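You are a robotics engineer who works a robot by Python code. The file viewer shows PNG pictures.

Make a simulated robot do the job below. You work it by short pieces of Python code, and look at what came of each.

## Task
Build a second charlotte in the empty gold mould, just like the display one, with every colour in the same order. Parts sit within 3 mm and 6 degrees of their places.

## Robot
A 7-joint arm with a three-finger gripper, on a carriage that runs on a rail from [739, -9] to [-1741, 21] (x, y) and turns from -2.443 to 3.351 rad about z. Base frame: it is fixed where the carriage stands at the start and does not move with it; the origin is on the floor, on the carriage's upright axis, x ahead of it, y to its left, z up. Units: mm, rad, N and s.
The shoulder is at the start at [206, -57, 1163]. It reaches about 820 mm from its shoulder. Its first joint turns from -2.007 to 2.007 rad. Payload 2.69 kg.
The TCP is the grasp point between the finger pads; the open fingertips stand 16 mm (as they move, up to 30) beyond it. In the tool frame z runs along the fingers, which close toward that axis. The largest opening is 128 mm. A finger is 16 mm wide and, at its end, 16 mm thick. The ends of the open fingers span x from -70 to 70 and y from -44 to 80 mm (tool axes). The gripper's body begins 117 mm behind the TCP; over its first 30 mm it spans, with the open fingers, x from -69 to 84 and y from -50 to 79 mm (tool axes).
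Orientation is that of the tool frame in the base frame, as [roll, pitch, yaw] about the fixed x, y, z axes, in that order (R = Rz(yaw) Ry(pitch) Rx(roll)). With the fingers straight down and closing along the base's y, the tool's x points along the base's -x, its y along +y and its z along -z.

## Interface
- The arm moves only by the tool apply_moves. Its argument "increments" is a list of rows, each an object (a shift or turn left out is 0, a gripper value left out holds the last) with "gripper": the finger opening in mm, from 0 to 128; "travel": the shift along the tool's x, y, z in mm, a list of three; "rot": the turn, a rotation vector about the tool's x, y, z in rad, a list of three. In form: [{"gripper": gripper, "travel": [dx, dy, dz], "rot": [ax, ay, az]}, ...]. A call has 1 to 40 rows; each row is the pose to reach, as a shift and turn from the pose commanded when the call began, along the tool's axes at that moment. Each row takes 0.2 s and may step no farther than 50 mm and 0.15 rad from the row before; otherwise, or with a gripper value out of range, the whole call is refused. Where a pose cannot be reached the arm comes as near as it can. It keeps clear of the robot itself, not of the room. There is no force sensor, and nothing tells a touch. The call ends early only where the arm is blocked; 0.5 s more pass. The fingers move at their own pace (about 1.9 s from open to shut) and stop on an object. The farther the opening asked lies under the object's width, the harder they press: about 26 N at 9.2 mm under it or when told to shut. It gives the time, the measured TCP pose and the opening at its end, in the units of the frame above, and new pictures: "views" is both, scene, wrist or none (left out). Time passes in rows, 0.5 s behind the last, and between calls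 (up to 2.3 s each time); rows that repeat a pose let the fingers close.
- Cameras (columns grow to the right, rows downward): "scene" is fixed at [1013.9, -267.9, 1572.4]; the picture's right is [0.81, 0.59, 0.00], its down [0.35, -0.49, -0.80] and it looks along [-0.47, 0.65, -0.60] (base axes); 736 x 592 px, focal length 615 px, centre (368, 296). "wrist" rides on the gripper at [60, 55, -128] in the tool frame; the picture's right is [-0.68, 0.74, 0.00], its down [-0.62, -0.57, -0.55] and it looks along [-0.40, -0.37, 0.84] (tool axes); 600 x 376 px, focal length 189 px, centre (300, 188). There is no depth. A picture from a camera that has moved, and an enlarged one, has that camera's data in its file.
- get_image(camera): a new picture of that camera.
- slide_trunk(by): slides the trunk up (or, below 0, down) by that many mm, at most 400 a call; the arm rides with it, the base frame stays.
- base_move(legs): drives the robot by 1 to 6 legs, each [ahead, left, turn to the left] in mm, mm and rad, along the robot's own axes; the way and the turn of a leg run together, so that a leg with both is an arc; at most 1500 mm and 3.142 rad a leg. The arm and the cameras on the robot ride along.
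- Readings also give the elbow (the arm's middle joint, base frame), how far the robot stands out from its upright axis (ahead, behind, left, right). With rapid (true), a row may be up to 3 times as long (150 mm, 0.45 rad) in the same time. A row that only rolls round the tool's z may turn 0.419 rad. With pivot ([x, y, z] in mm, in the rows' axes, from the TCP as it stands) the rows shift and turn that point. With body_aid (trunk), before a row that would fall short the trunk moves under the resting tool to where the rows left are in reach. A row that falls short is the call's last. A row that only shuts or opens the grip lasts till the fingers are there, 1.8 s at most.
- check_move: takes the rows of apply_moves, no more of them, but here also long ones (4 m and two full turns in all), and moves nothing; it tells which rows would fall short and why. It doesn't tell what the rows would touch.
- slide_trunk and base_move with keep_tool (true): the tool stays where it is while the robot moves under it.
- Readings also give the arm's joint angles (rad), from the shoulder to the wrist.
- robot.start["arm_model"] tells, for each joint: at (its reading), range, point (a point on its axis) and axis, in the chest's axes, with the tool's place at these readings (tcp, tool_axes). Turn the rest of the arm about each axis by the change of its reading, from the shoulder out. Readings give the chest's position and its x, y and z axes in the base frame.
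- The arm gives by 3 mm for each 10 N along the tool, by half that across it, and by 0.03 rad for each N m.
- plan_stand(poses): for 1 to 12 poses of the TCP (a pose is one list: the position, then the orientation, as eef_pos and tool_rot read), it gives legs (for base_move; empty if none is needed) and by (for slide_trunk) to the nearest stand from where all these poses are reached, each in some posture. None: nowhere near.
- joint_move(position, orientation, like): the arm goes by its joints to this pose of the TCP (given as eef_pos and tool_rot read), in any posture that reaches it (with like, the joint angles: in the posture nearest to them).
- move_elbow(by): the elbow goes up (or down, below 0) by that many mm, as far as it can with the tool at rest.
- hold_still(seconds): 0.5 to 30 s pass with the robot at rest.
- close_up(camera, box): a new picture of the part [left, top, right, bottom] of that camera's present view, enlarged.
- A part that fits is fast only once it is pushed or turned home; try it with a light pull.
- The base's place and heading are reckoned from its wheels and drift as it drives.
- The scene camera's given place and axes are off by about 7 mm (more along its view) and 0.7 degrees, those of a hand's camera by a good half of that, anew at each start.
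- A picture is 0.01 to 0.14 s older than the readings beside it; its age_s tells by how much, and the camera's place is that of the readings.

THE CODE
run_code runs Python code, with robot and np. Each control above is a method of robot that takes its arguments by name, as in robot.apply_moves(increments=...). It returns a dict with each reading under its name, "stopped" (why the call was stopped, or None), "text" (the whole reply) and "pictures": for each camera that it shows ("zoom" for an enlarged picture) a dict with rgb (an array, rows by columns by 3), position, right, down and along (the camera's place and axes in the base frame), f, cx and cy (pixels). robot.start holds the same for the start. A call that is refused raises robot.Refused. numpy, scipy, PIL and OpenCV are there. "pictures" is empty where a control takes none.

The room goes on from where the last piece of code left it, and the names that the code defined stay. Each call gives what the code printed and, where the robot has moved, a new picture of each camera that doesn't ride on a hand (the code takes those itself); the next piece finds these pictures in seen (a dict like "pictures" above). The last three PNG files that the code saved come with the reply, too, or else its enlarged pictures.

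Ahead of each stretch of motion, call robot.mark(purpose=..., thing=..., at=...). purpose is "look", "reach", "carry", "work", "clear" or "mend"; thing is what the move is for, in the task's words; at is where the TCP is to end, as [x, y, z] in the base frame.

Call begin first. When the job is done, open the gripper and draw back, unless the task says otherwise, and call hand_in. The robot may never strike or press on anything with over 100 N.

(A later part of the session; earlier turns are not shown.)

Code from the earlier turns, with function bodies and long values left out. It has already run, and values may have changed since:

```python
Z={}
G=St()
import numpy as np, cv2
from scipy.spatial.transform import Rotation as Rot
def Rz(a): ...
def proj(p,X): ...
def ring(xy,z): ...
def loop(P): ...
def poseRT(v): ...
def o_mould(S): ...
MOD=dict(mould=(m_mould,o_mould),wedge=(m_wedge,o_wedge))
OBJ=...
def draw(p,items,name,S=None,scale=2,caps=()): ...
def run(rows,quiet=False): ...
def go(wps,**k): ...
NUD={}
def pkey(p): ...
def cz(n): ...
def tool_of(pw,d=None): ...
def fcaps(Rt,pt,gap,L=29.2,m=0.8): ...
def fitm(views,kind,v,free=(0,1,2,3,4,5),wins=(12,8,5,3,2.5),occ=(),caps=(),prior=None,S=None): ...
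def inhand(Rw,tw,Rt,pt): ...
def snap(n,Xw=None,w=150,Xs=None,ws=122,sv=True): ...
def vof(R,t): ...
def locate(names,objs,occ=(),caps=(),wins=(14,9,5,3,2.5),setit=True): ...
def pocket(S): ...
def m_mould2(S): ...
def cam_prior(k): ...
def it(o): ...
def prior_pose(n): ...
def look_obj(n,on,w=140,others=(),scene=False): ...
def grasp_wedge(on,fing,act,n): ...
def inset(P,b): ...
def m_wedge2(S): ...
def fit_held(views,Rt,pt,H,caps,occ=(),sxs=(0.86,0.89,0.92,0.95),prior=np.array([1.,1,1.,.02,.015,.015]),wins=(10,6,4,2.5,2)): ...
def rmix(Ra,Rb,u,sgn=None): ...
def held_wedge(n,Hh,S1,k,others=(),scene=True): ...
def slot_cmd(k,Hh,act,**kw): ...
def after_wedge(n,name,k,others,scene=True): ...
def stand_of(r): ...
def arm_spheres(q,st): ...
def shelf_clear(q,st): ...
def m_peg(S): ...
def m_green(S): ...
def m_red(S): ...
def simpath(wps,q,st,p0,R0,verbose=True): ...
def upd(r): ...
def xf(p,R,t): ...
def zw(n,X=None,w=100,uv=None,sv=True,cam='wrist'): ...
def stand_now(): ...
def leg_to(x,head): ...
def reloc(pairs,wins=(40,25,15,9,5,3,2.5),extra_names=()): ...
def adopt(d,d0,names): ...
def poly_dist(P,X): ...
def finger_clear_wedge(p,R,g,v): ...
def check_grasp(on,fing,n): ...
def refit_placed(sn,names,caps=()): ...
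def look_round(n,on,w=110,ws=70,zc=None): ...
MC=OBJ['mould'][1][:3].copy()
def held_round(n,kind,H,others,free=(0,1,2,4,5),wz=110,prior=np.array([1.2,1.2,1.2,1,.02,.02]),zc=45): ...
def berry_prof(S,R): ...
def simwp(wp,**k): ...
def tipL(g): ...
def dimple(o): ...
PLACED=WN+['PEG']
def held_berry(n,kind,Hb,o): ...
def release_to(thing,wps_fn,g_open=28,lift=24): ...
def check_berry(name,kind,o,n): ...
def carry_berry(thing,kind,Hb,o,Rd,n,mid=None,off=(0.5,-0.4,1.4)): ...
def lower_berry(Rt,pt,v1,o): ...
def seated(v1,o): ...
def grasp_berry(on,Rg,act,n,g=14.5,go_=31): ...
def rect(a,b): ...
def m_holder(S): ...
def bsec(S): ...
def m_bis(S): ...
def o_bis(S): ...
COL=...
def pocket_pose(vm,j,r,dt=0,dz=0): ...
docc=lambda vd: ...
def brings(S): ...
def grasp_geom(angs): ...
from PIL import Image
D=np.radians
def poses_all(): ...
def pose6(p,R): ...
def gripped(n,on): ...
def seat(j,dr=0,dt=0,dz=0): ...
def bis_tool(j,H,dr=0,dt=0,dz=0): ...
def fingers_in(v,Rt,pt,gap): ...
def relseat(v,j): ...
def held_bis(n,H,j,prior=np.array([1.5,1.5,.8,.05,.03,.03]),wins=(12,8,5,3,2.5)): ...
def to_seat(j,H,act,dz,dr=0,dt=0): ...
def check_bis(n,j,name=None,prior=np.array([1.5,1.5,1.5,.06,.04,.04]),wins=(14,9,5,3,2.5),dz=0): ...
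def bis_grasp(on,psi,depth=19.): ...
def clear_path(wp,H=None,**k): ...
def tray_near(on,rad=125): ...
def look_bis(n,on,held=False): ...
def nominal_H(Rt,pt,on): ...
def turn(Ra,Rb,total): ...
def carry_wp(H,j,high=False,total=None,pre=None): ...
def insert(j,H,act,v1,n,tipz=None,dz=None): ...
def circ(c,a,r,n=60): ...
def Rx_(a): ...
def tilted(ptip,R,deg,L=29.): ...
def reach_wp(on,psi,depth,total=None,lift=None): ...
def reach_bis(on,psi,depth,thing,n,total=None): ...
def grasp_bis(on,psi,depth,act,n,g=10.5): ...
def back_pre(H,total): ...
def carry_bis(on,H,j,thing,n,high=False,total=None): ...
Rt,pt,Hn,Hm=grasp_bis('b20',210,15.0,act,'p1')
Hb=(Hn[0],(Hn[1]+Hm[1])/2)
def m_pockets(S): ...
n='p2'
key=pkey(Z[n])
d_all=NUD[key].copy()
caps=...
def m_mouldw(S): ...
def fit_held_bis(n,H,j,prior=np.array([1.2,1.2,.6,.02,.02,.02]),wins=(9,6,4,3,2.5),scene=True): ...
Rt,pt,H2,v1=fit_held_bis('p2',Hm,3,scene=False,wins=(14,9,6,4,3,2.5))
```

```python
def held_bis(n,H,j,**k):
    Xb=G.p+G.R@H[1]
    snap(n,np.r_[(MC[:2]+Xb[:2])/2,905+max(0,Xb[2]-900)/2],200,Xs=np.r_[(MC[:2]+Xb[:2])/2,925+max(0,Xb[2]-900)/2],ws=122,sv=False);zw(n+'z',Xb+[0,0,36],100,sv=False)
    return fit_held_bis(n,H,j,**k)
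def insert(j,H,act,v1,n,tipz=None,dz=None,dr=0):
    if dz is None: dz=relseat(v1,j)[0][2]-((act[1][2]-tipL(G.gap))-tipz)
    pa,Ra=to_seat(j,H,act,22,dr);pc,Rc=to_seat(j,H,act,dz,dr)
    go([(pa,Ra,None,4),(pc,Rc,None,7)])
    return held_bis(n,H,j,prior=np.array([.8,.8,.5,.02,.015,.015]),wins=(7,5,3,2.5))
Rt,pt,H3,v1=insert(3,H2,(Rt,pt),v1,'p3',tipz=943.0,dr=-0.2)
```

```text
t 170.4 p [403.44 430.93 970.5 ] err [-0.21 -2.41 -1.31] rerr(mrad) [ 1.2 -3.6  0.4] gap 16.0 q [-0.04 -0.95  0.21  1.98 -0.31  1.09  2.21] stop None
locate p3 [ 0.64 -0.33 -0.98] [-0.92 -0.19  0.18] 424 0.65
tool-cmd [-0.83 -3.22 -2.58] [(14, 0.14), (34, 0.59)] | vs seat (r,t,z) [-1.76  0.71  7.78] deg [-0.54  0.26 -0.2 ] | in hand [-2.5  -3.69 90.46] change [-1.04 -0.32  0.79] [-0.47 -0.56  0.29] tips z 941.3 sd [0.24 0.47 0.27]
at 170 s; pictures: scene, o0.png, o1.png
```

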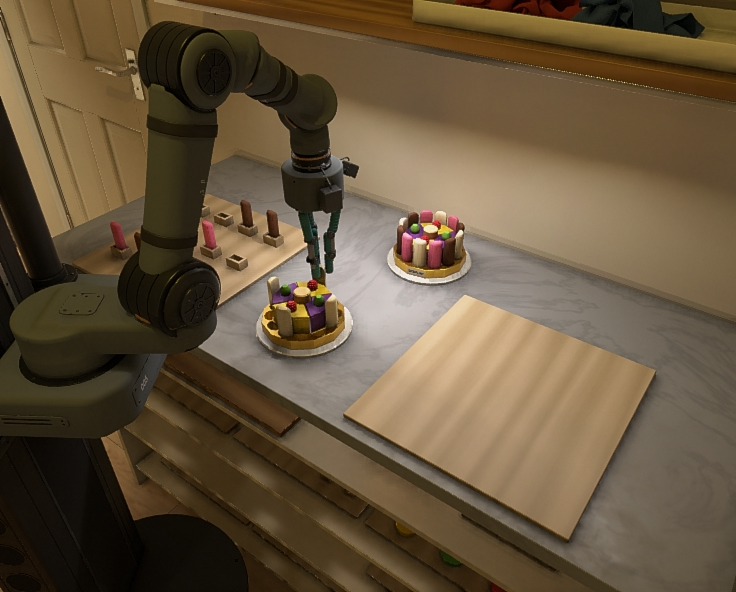

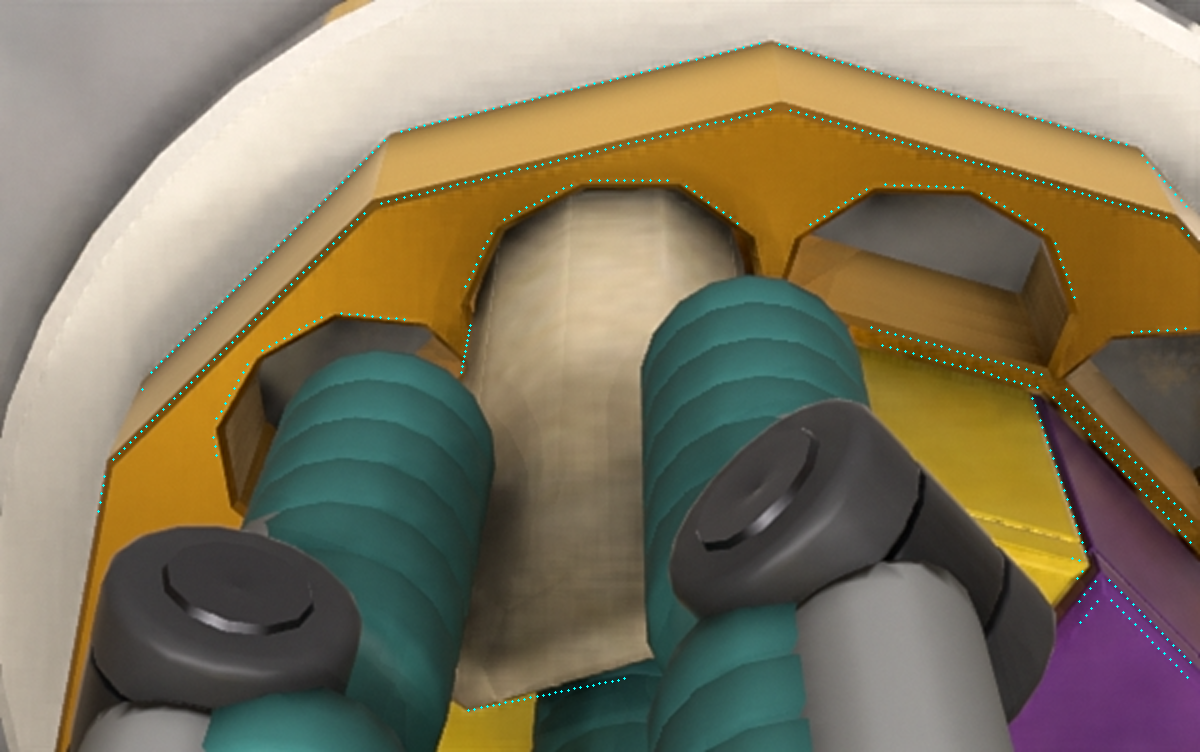

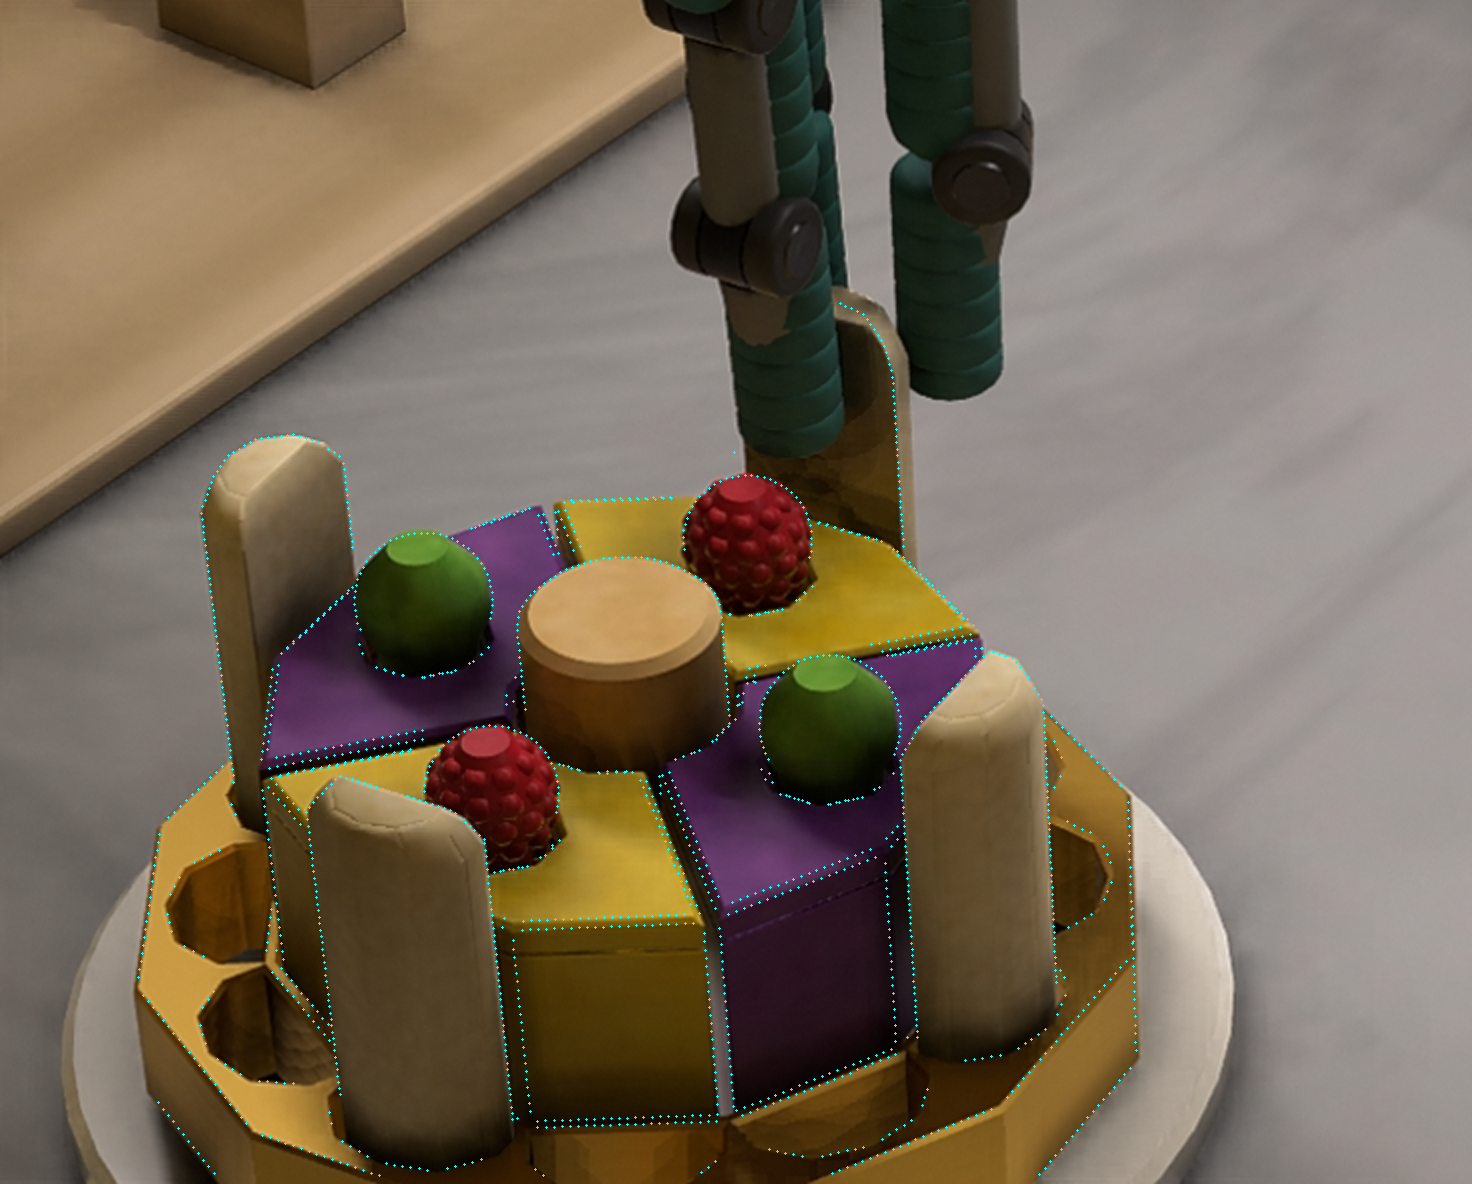

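```python
robot.mark(purpose='clear',thing='cream biscuit',at=[float(x) for x in G.cp+[0,0,20]])
run([(G.cp+[0,0.5,2.5],G.cR,G.cg),(G.cp+[0,0.5,2.5],G.cR,20)])
def check_bis(n,j,name=None,prior=np.array([1.,1.,1.5,.03,.025,.025]),wins=(9,6,4,3,2.5),dz=0):
    Rd,td=seat(j,dz=dz)
    snap(n,np.r_[(MC[:2]+td[:2])/2,905],200,Xs=np.r_[(MC[:2]+td[:2])/2,925],ws=122,sv=False);zw(n+'z',td+[0,0,45],100,sv=False)
    Rt,pt=prior_pose(n);caps=fcaps(Rt,pt,G.gap,m=2);oth=[o for o in PLACED if o!=name]
    Rt,pt=locate([n,n+'z'],['mouldw']+oth,occ=[('bis',Rd,td)],caps=caps);caps=fcaps(Rt,pt,G.gap)
    occ=[it(o) for o in ['mould']+oth];views=[cz(n+'z'),cz(n+'s')]
    v1,e=fitm(views,'bis',vof(Rd,td),caps=caps,occ=occ,wins=wins,prior=prior);a,b=relseat(v1,j)
    print(e,'| vs seat (r,t,z)',a,'deg',b,'tips z',round(pt[2]-tipL(G.gap),1),'sd',G.sd[:3])
    for i,p in enumerate(views): draw(p,[('bis',*poseRT(v1))]+occ,'o%d.png'%i,caps=caps)
    if name:
        OBJ[name]=('bis',v1)
        if name not in PLACED: PLACED.append(name)
    return Rt,pt,v1
Rt,pt,v1=check_bis('p4',3,'B3')
```

```text
t 171.1 p [402.14 432.13 973.  ] err [-1.51 -1.71 -1.31] rerr(mrad) [-4.6  0.8 -0.6] gap 19.6 q [-0.05 -0.95  0.22  1.96 -0.31  1.12  2.2 ] stop None
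locate p4 [ 1.13 -1.01 -1.06] [-0.98 -0.55  0.32] 419 0.66
[(37, 0.18), (31, 0.25)] | vs seat (r,t,z) [-0.81 -0.12 -0.47] deg [ 0.06  0.12 -0.35] tips z 943.6 sd [0.25 0.53 0.17]
at 171 s; pictures: scene, o0.png, o1.png
```

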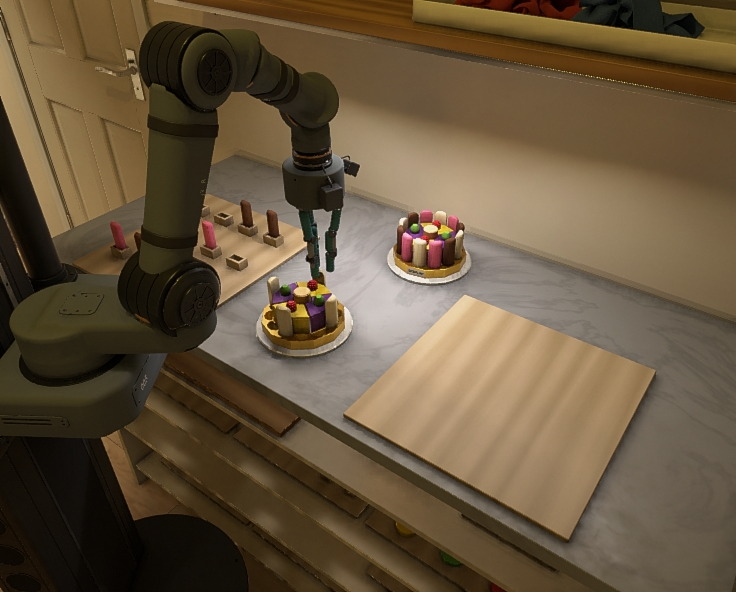

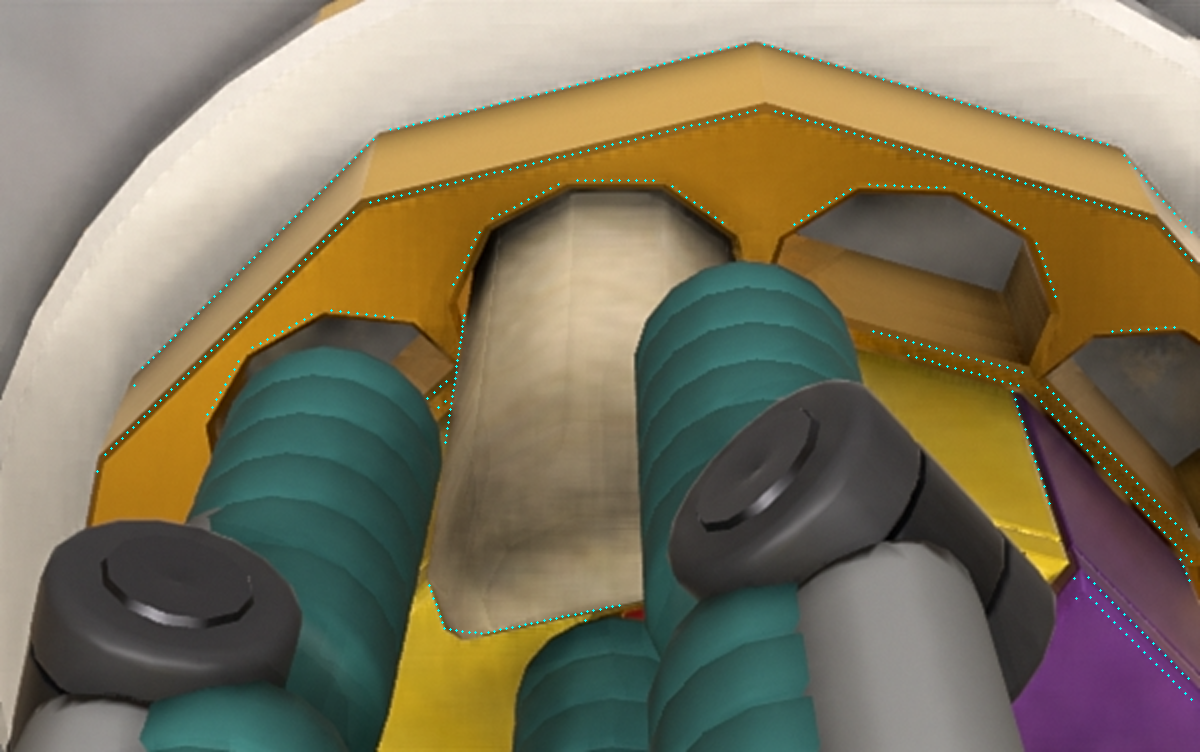

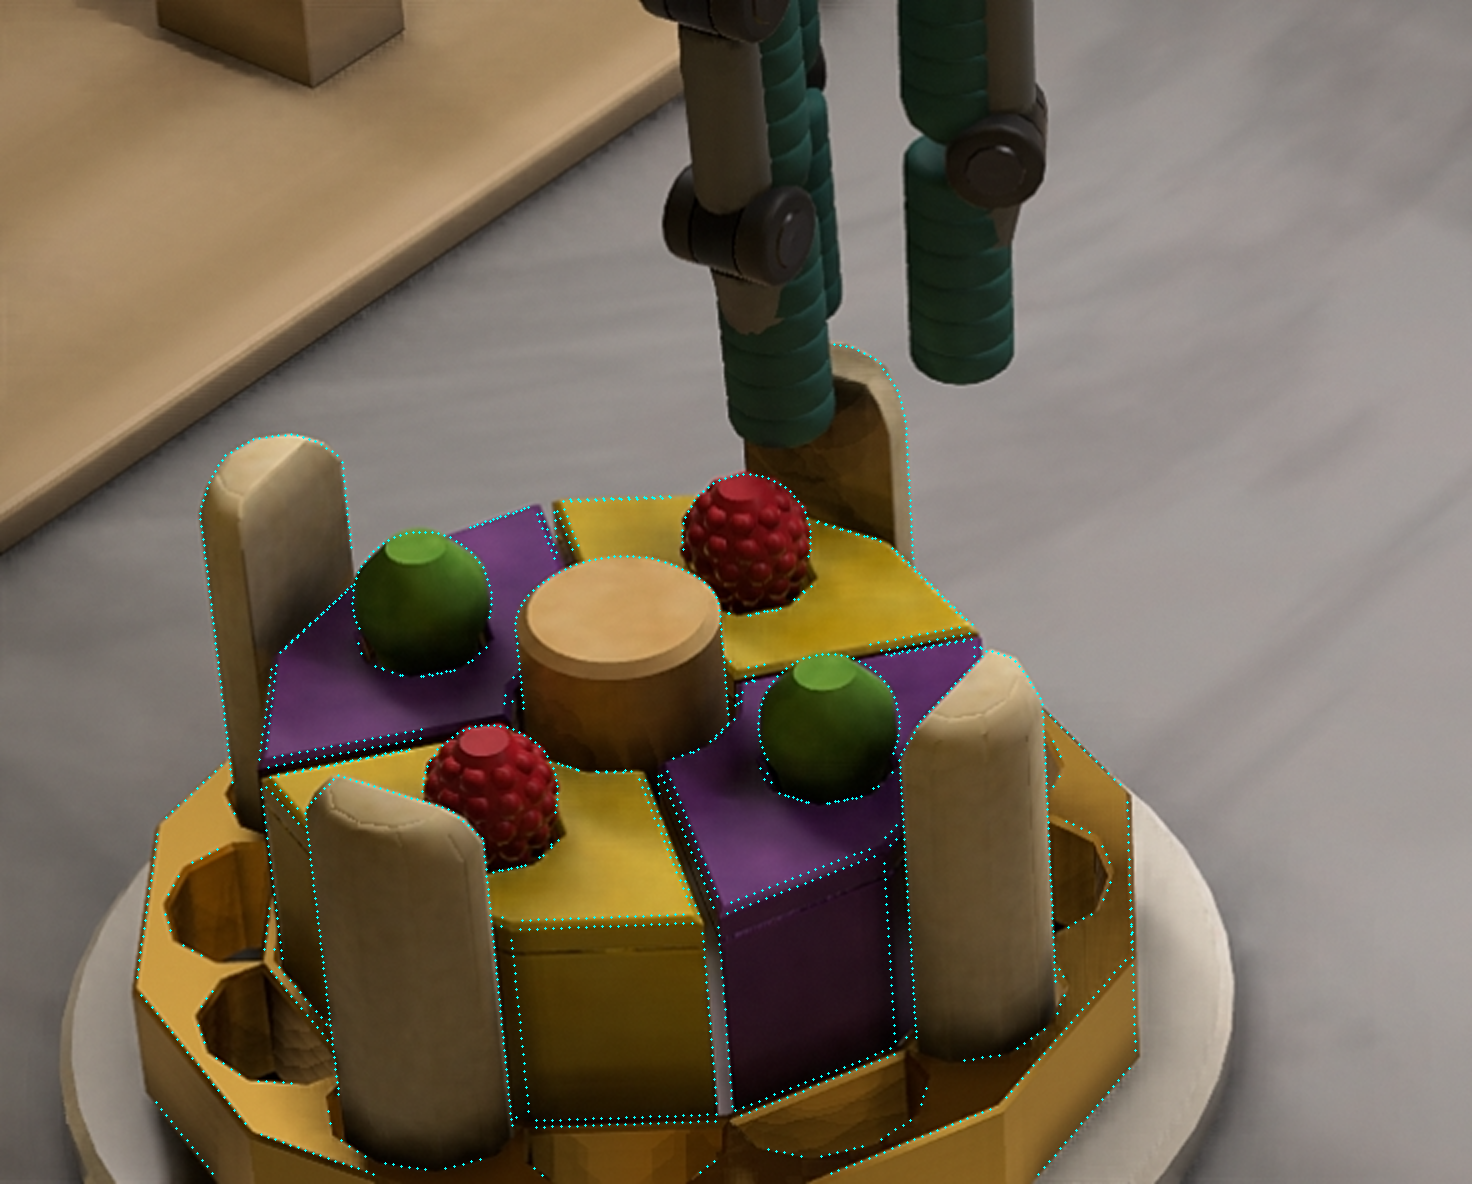

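```python
zw('p5s',OBJ['R1'][1][:3]+[0,0,10],122,cam='scene',sv=False)
def crop(n,X,h=50,sc=5):
    p=cz(n);uv=proj(p,np.array(X,float)[None])[0];M=np.array([[sc,0,-(uv[0]-h)*sc],[0,sc,-(uv[1]-h)*sc]],float)
    return cv2.warpAffine(np.asarray(p['rgb']).astype(np.uint8),M,(2*h*sc,2*h*sc),flags=cv2.INTER_CUBIC)
X=OBJ['R1'][1][:3]+[0,0,11]
ims=[crop(n,X,h=45,sc=4) for n in ['n4s','p3s','p4s','p5s']]
Image.fromarray(np.hstack(ims)).save('cmp.png')
```

```text
at 171 s; pictures: cmp.png
```

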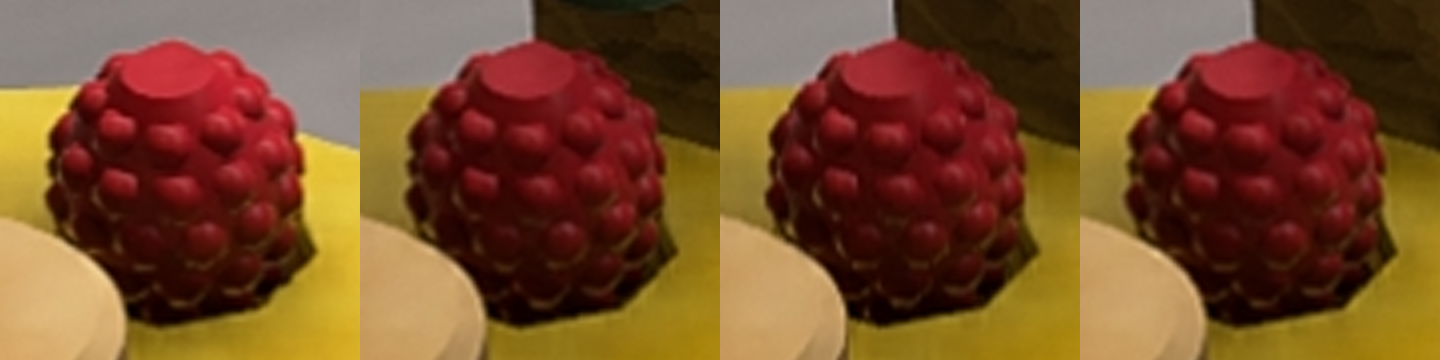

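```python
print(COL)
act=reach_bis('b03',90,17,'brown biscuit','q0')
```

```text
{(0, 0): 'pink', (0, 1): 'brown', (0, 2): 'pink', (0, 3): 'brown', (1, 0): 'pink', (1, 1): 'cream', (1, 2): 'pink', (1, 3): 'cream', (2, 0): 'cream', (2, 1): 'cream', (2, 2): 'brown', (2, 3): 'brown'}
sim: shelf 89 err 0.0 q [-0.41 -1.44 -0.01  2.2  -0.3   1.12  2.13]
t 173.5 p [179.28 317.55 984.4 ] err [ 0.34 -1.97 -1.6 ] rerr(mrad) [-0.6 -7.  -2.2] gap 28.5 q [-0.43 -1.42 -0.02  2.22 -0.3   1.11  2.14] stop None
shelf now 197
locate q0 [-0.06 -0.98  0.75] [-0.41  0.03  0.03] 232 0.39
tool-cmd [-1.1  -1.9  -2.42] [-1.89 -7.34 -0.28] | biscuit shift [-0.09  0.09  0.  ] [-89.8   0.    0. ] [(61, 0.18)]
at 173 s; pictures: scene, o0.png
```

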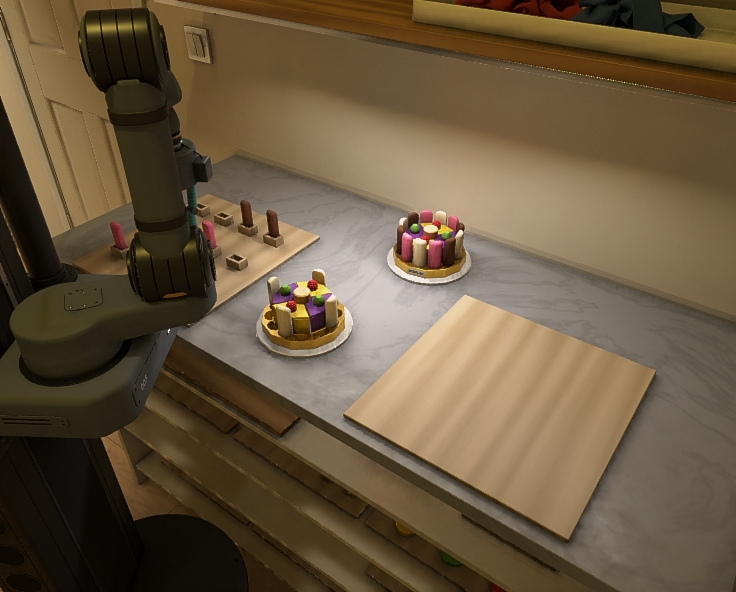

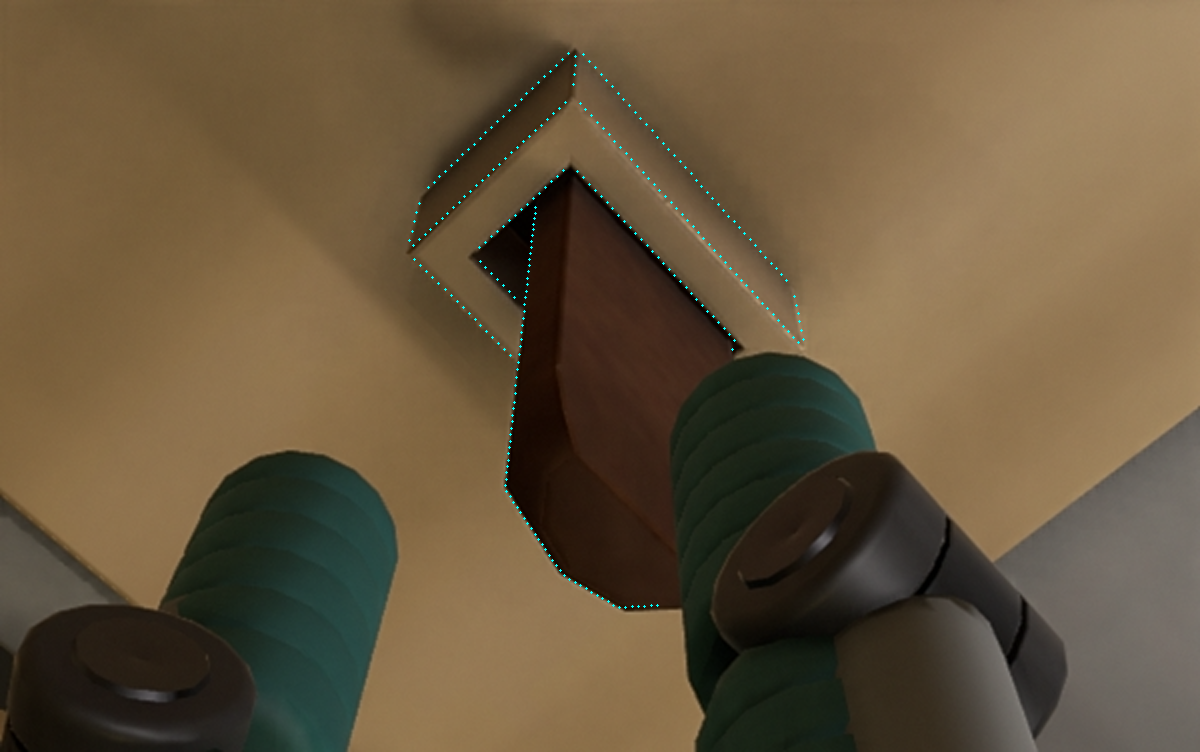

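```python
Rt,pt,Hn,Hm=grasp_bis('b03',90,17,act,'q1')
```

```text
sim: shelf 196 err 0.0 q [-0.41 -1.43  0.03  2.28 -0.25  0.97  2.16]
t 175.3 p [180.38 320.45 957.5 ] err [ 0.42 -1.05 -3.  ] rerr(mrad) [-2.5 -2.4  3.7] gap 16.5 q [-0.41 -1.43  0.03  2.28 -0.25  0.96  2.15] stop None
locate q1 [ 0.2  -0.23  0.37] [-0.13 -0.04  0.12] 166 0.37
tool-cmd [ 0.05 -0.54 -2.2 ] [-1.05 -2.    3.94] | biscuit shift [-0.26  0.08 -0.01] [-90.9  -1.4   0.9] [(34, 0.14)]
[[-7.9, -0.1, 60.8], [16.7, -13.6, 60.0], [16.1, 14.5, 60.3]] gap 16.5
nominal [ 0.    1.64 88.39] measured [ 0.93  0.3  88.41] [1.44 0.63 1.31]
at 175 s; pictures: scene, o0.png
```

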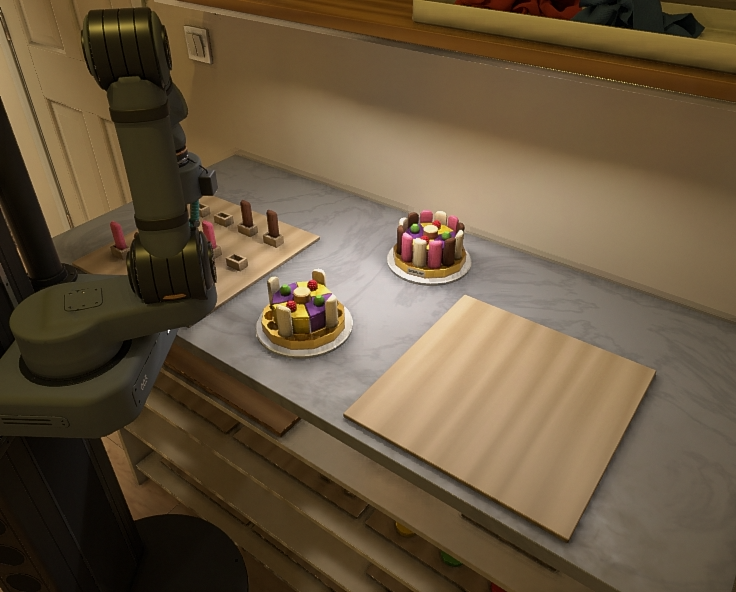

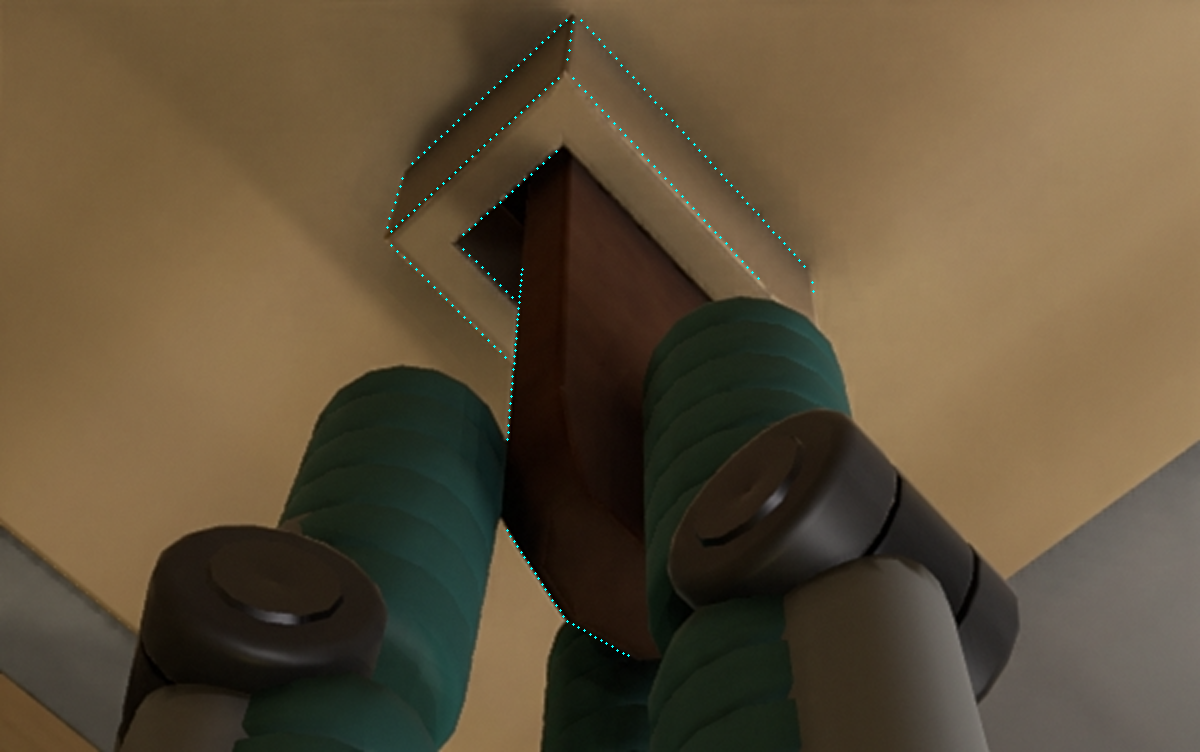

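```python
Rt,pt,H2,v1=carry_bis('b03',Hm,1,'brown biscuit','q2',high=True)
```

```text
sim: shelf 101 err 0.0 q [ 0.18 -1.02  0.2   1.67 -0.42  1.53 -1.3 ]
21 rows: [178, 322, 876] [178, 322, 888] [181, 323, 906] [190, 325, 935] [207, 330, 949] [223, 335, 959] [240, 340, 959] [257, 345, 960] [273, 350, 960] [290, 355, 960] [307, 360, 960] [324, 365, 961] [341, 370, 961] [357, 375, 960] [374, 380, 960] [391, 385, 959] [408, 391, 959] [425, 396, 958] [442, 401, 958] [457, 405, 957] [462, 407, 957]
t 179.8 p [ 465.55  408.76 1045.  ] err [ 1.47  0.1  -0.31] rerr(mrad) [-0.6 -7.5 -0.4] gap 16.5 q [ 0.17 -1.    0.19  1.68 -0.43  1.52 -1.3 ] stop None
locate q2 [-1.24 -2.38 -0.07] [-0.37  0.15  0.04] 1091 0.59
tool-cmd [ 0.34 -0.02 -2.09] [(99, 0.22), (97, 0.37)] | vs seat (r,t,z) [ 2.38 -0.36 84.17] deg [-0.17 -0.41  0.99] | in hand [ 0.59  0.22 88.14] change [-0.35 -0.08 -0.27] [ 0.05 -0.11 -1.02] tips z 1015.2 sd [0.06 0.09 0.14]
at 180 s; pictures: scene, o0.png, o1.png
```

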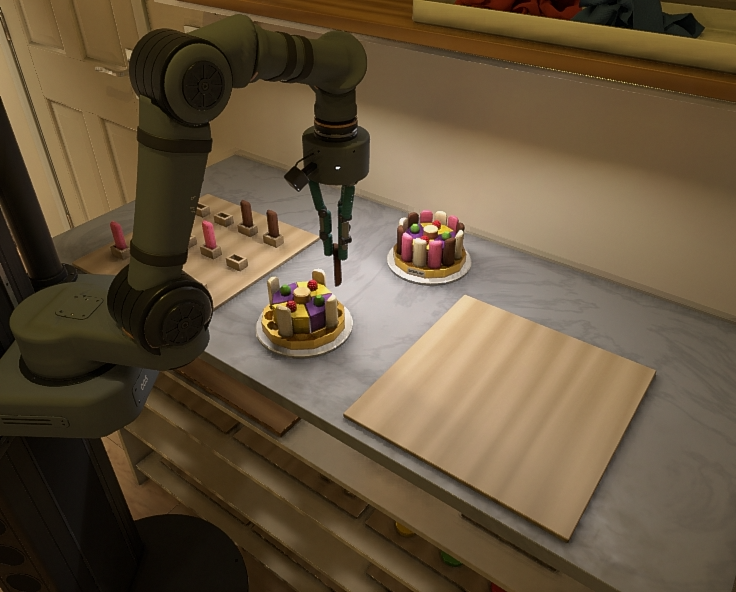

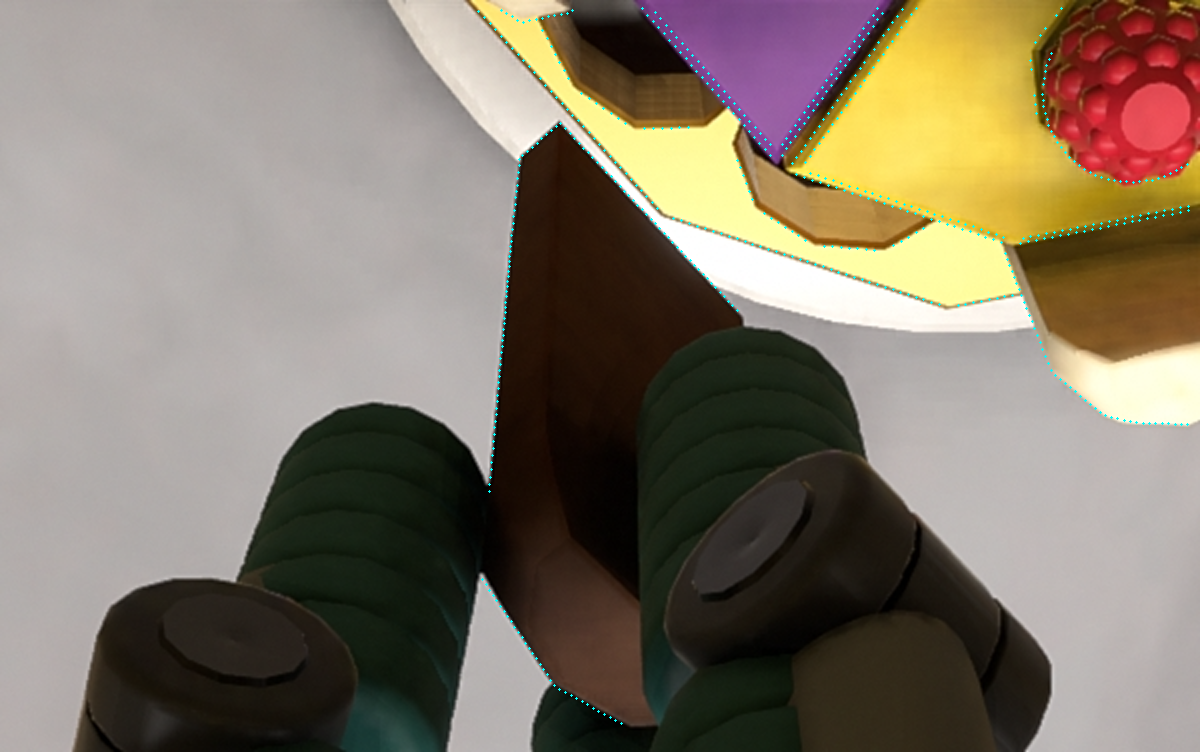

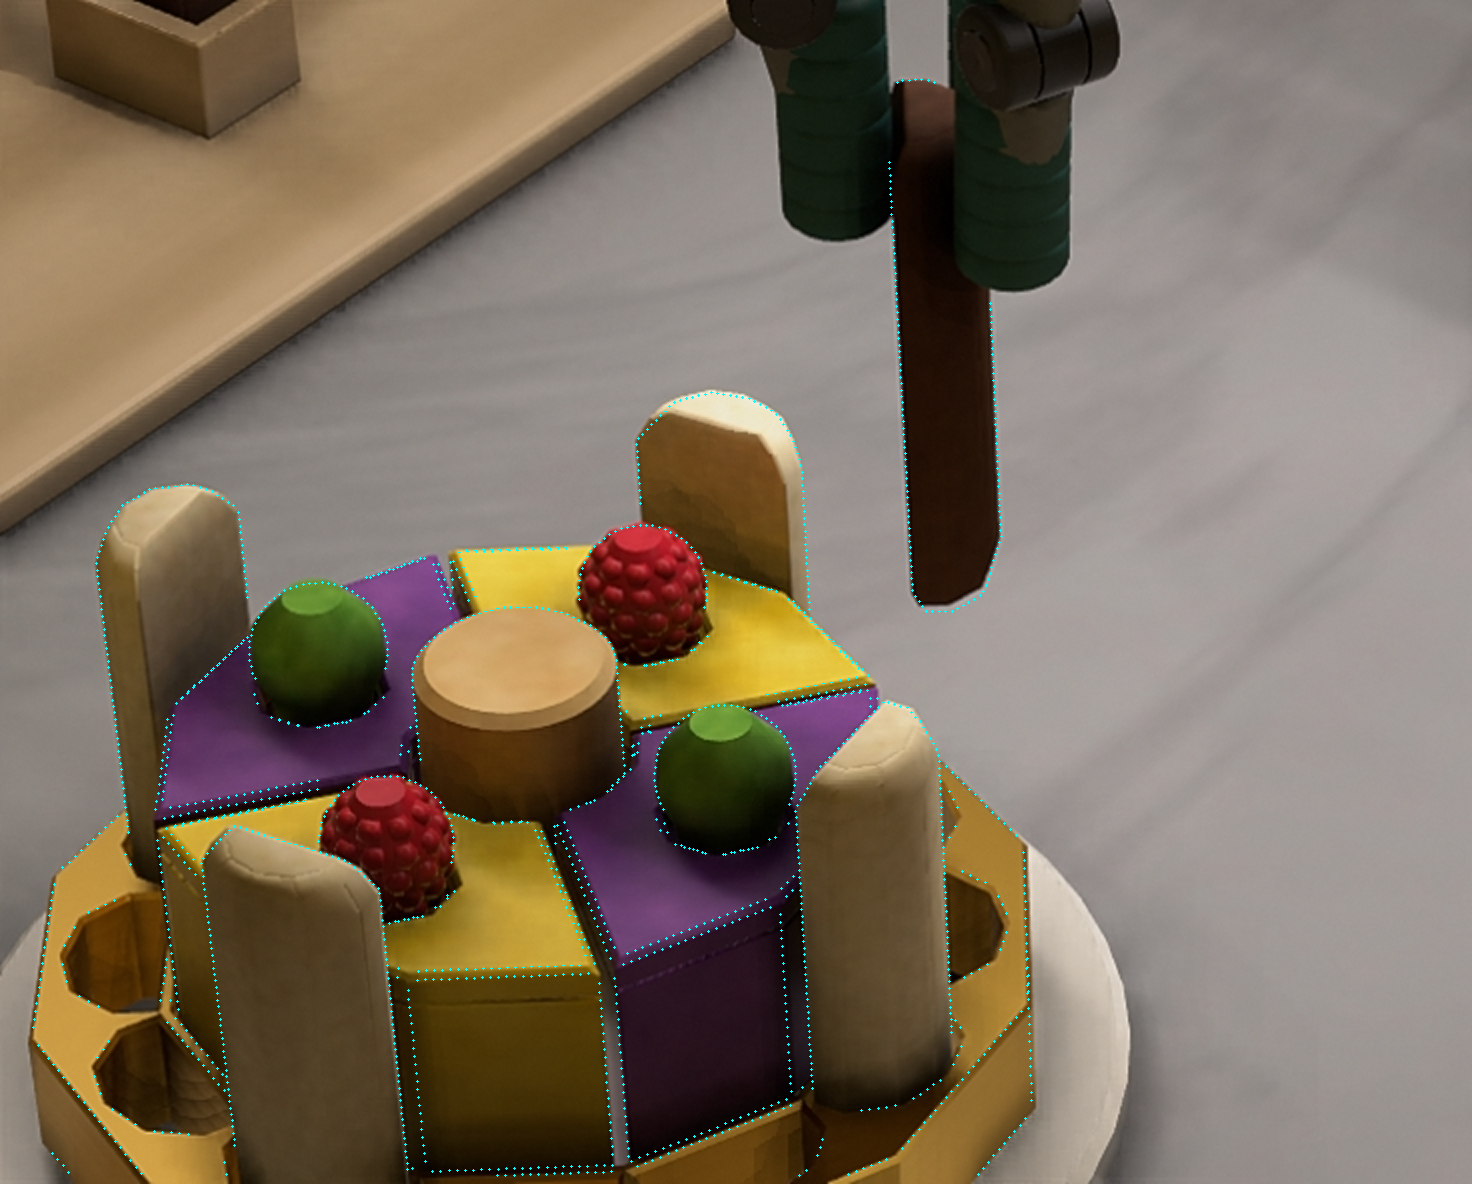

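```python
def lower_hover(j,H,act,n):
    pa,Ra=to_seat(j,H,act,60,1.2);pc,Rc=to_seat(j,H,act,26,0.4)
    go([(pa,Ra,None,18),(pc,Rc,None,20)])
    return held_bis(n,H,j,prior=np.array([.4,.4,.3,.01,.006,.006]),wins=(6,4,3,2.5))
Rt,pt,H3,v1=lower_hover(1,H2,(Rt,pt),'q3')
```

```text
t 181.1 p [463.25 407.46 986.5 ] err [ 0.26 -0.41 -0.63] rerr(mrad) [ 3.2 -4.6  1. ] gap 16.5 q [ 0.22 -1.06  0.26  1.84 -0.31  1.24 -1.18] stop None
locate q3 [-2.17 -2.28 -0.16] [-0.19  0.5   0.3 ] 1285 0.64
tool-cmd [-0.58 -0.93 -2.17] [(46, 0.09), (56, 0.17)] | vs seat (r,t,z) [-1.25  0.25 26.05] deg [0.3  0.22 0.33] | in hand [ 0.71  0.5  88.02] change [ 0.12  0.28 -0.12] [-0.17  0.04 -0.27] tips z 956.9 sd [0.08 0.13 0.18]
at 181 s; pictures: scene, o0.png, o1.png
```

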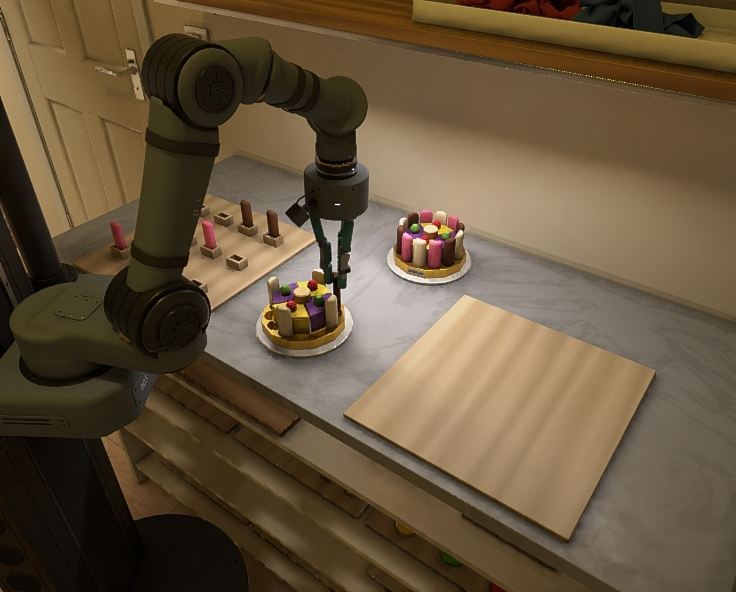

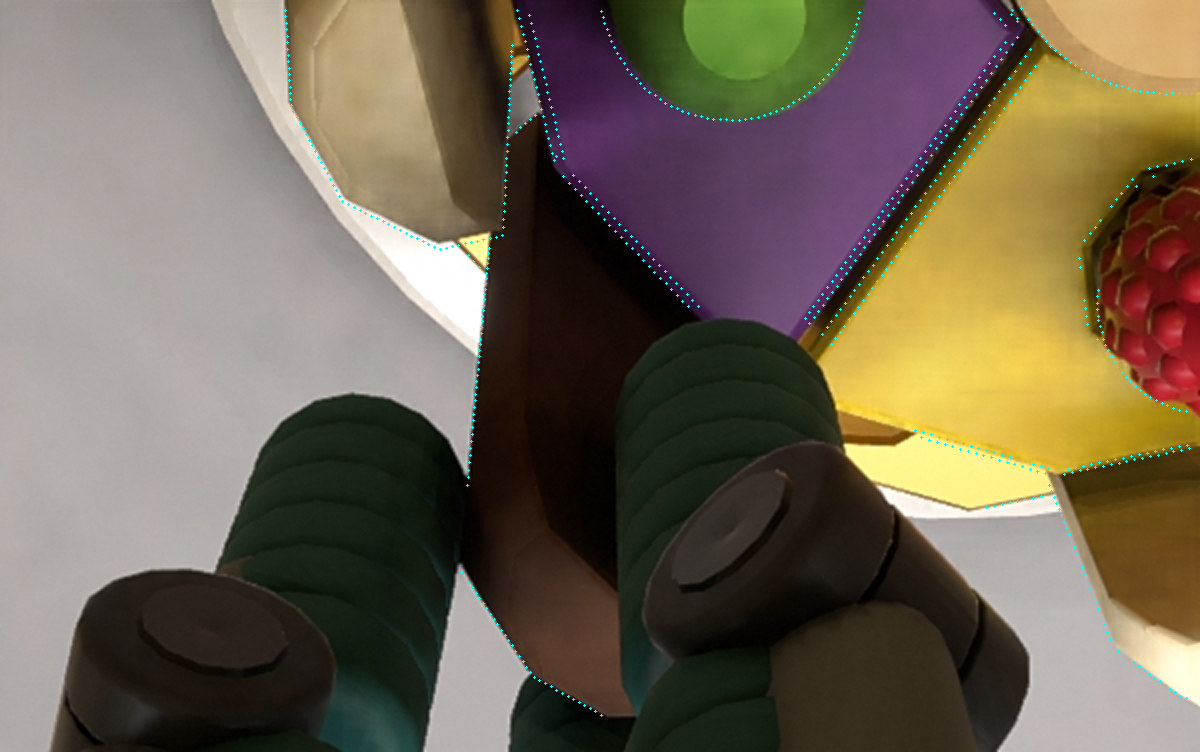

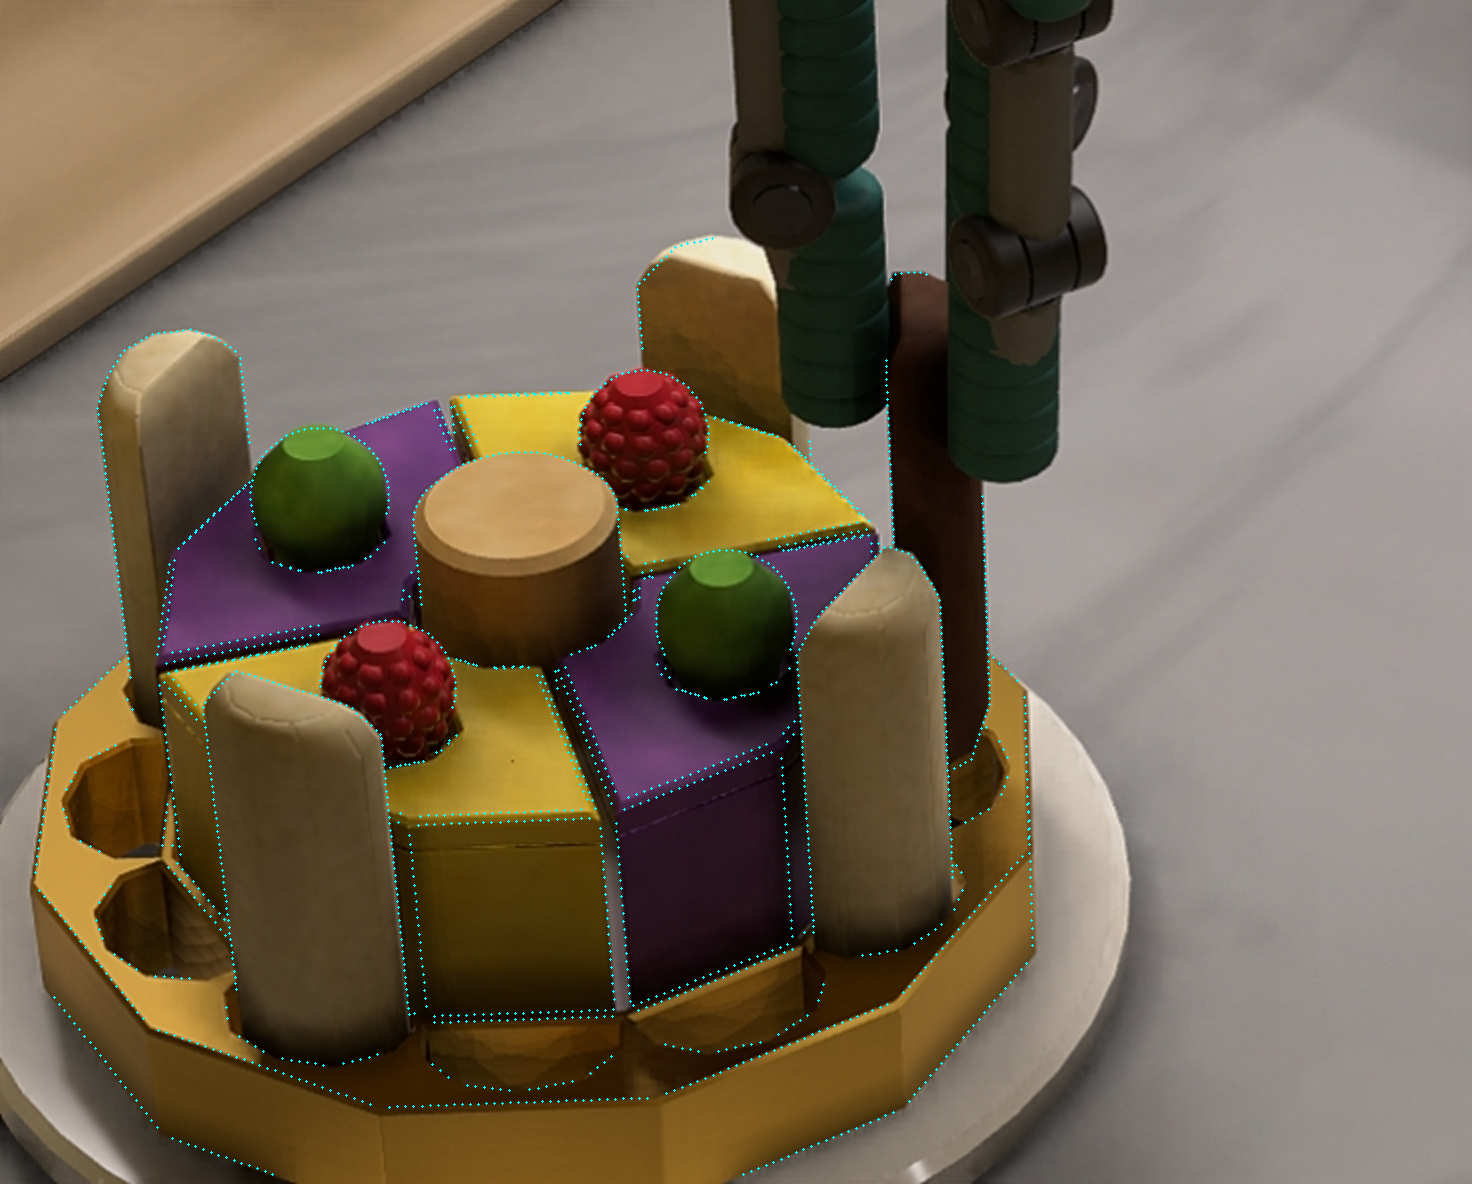

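```python
Rt,pt,H4,v1=insert(1,H3,(Rt,pt),v1,'q4',dz=0.3)
```

```text
t 182.6 p [461.95 407.86 960.3 ] err [-1.63 -0.73 -1.1 ] rerr(mrad) [ 1.7 -2.2  2.7] gap 16.5 q [ 0.23 -1.08  0.31  1.89 -0.28  1.12 -1.14] stop None
locate q4 [-0.73 -2.65 -1.4 ] [-0.57 -0.56 -0.09] 1302 0.55
tool-cmd [-1.48 -0.35 -2.79] [(27, 0.14), (20, 0.13)] | vs seat (r,t,z) [-0.58  0.96 -0.33] deg [-0.06  0.21 -0.39] | in hand [ 0.67  0.53 88.04] change [-0.03  0.02  0.02] [-0.06 -0.01  0.48] tips z 930.6 sd [0.25 0.4  0.3 ]
at 183 s; pictures: scene, o0.png, o1.png
```

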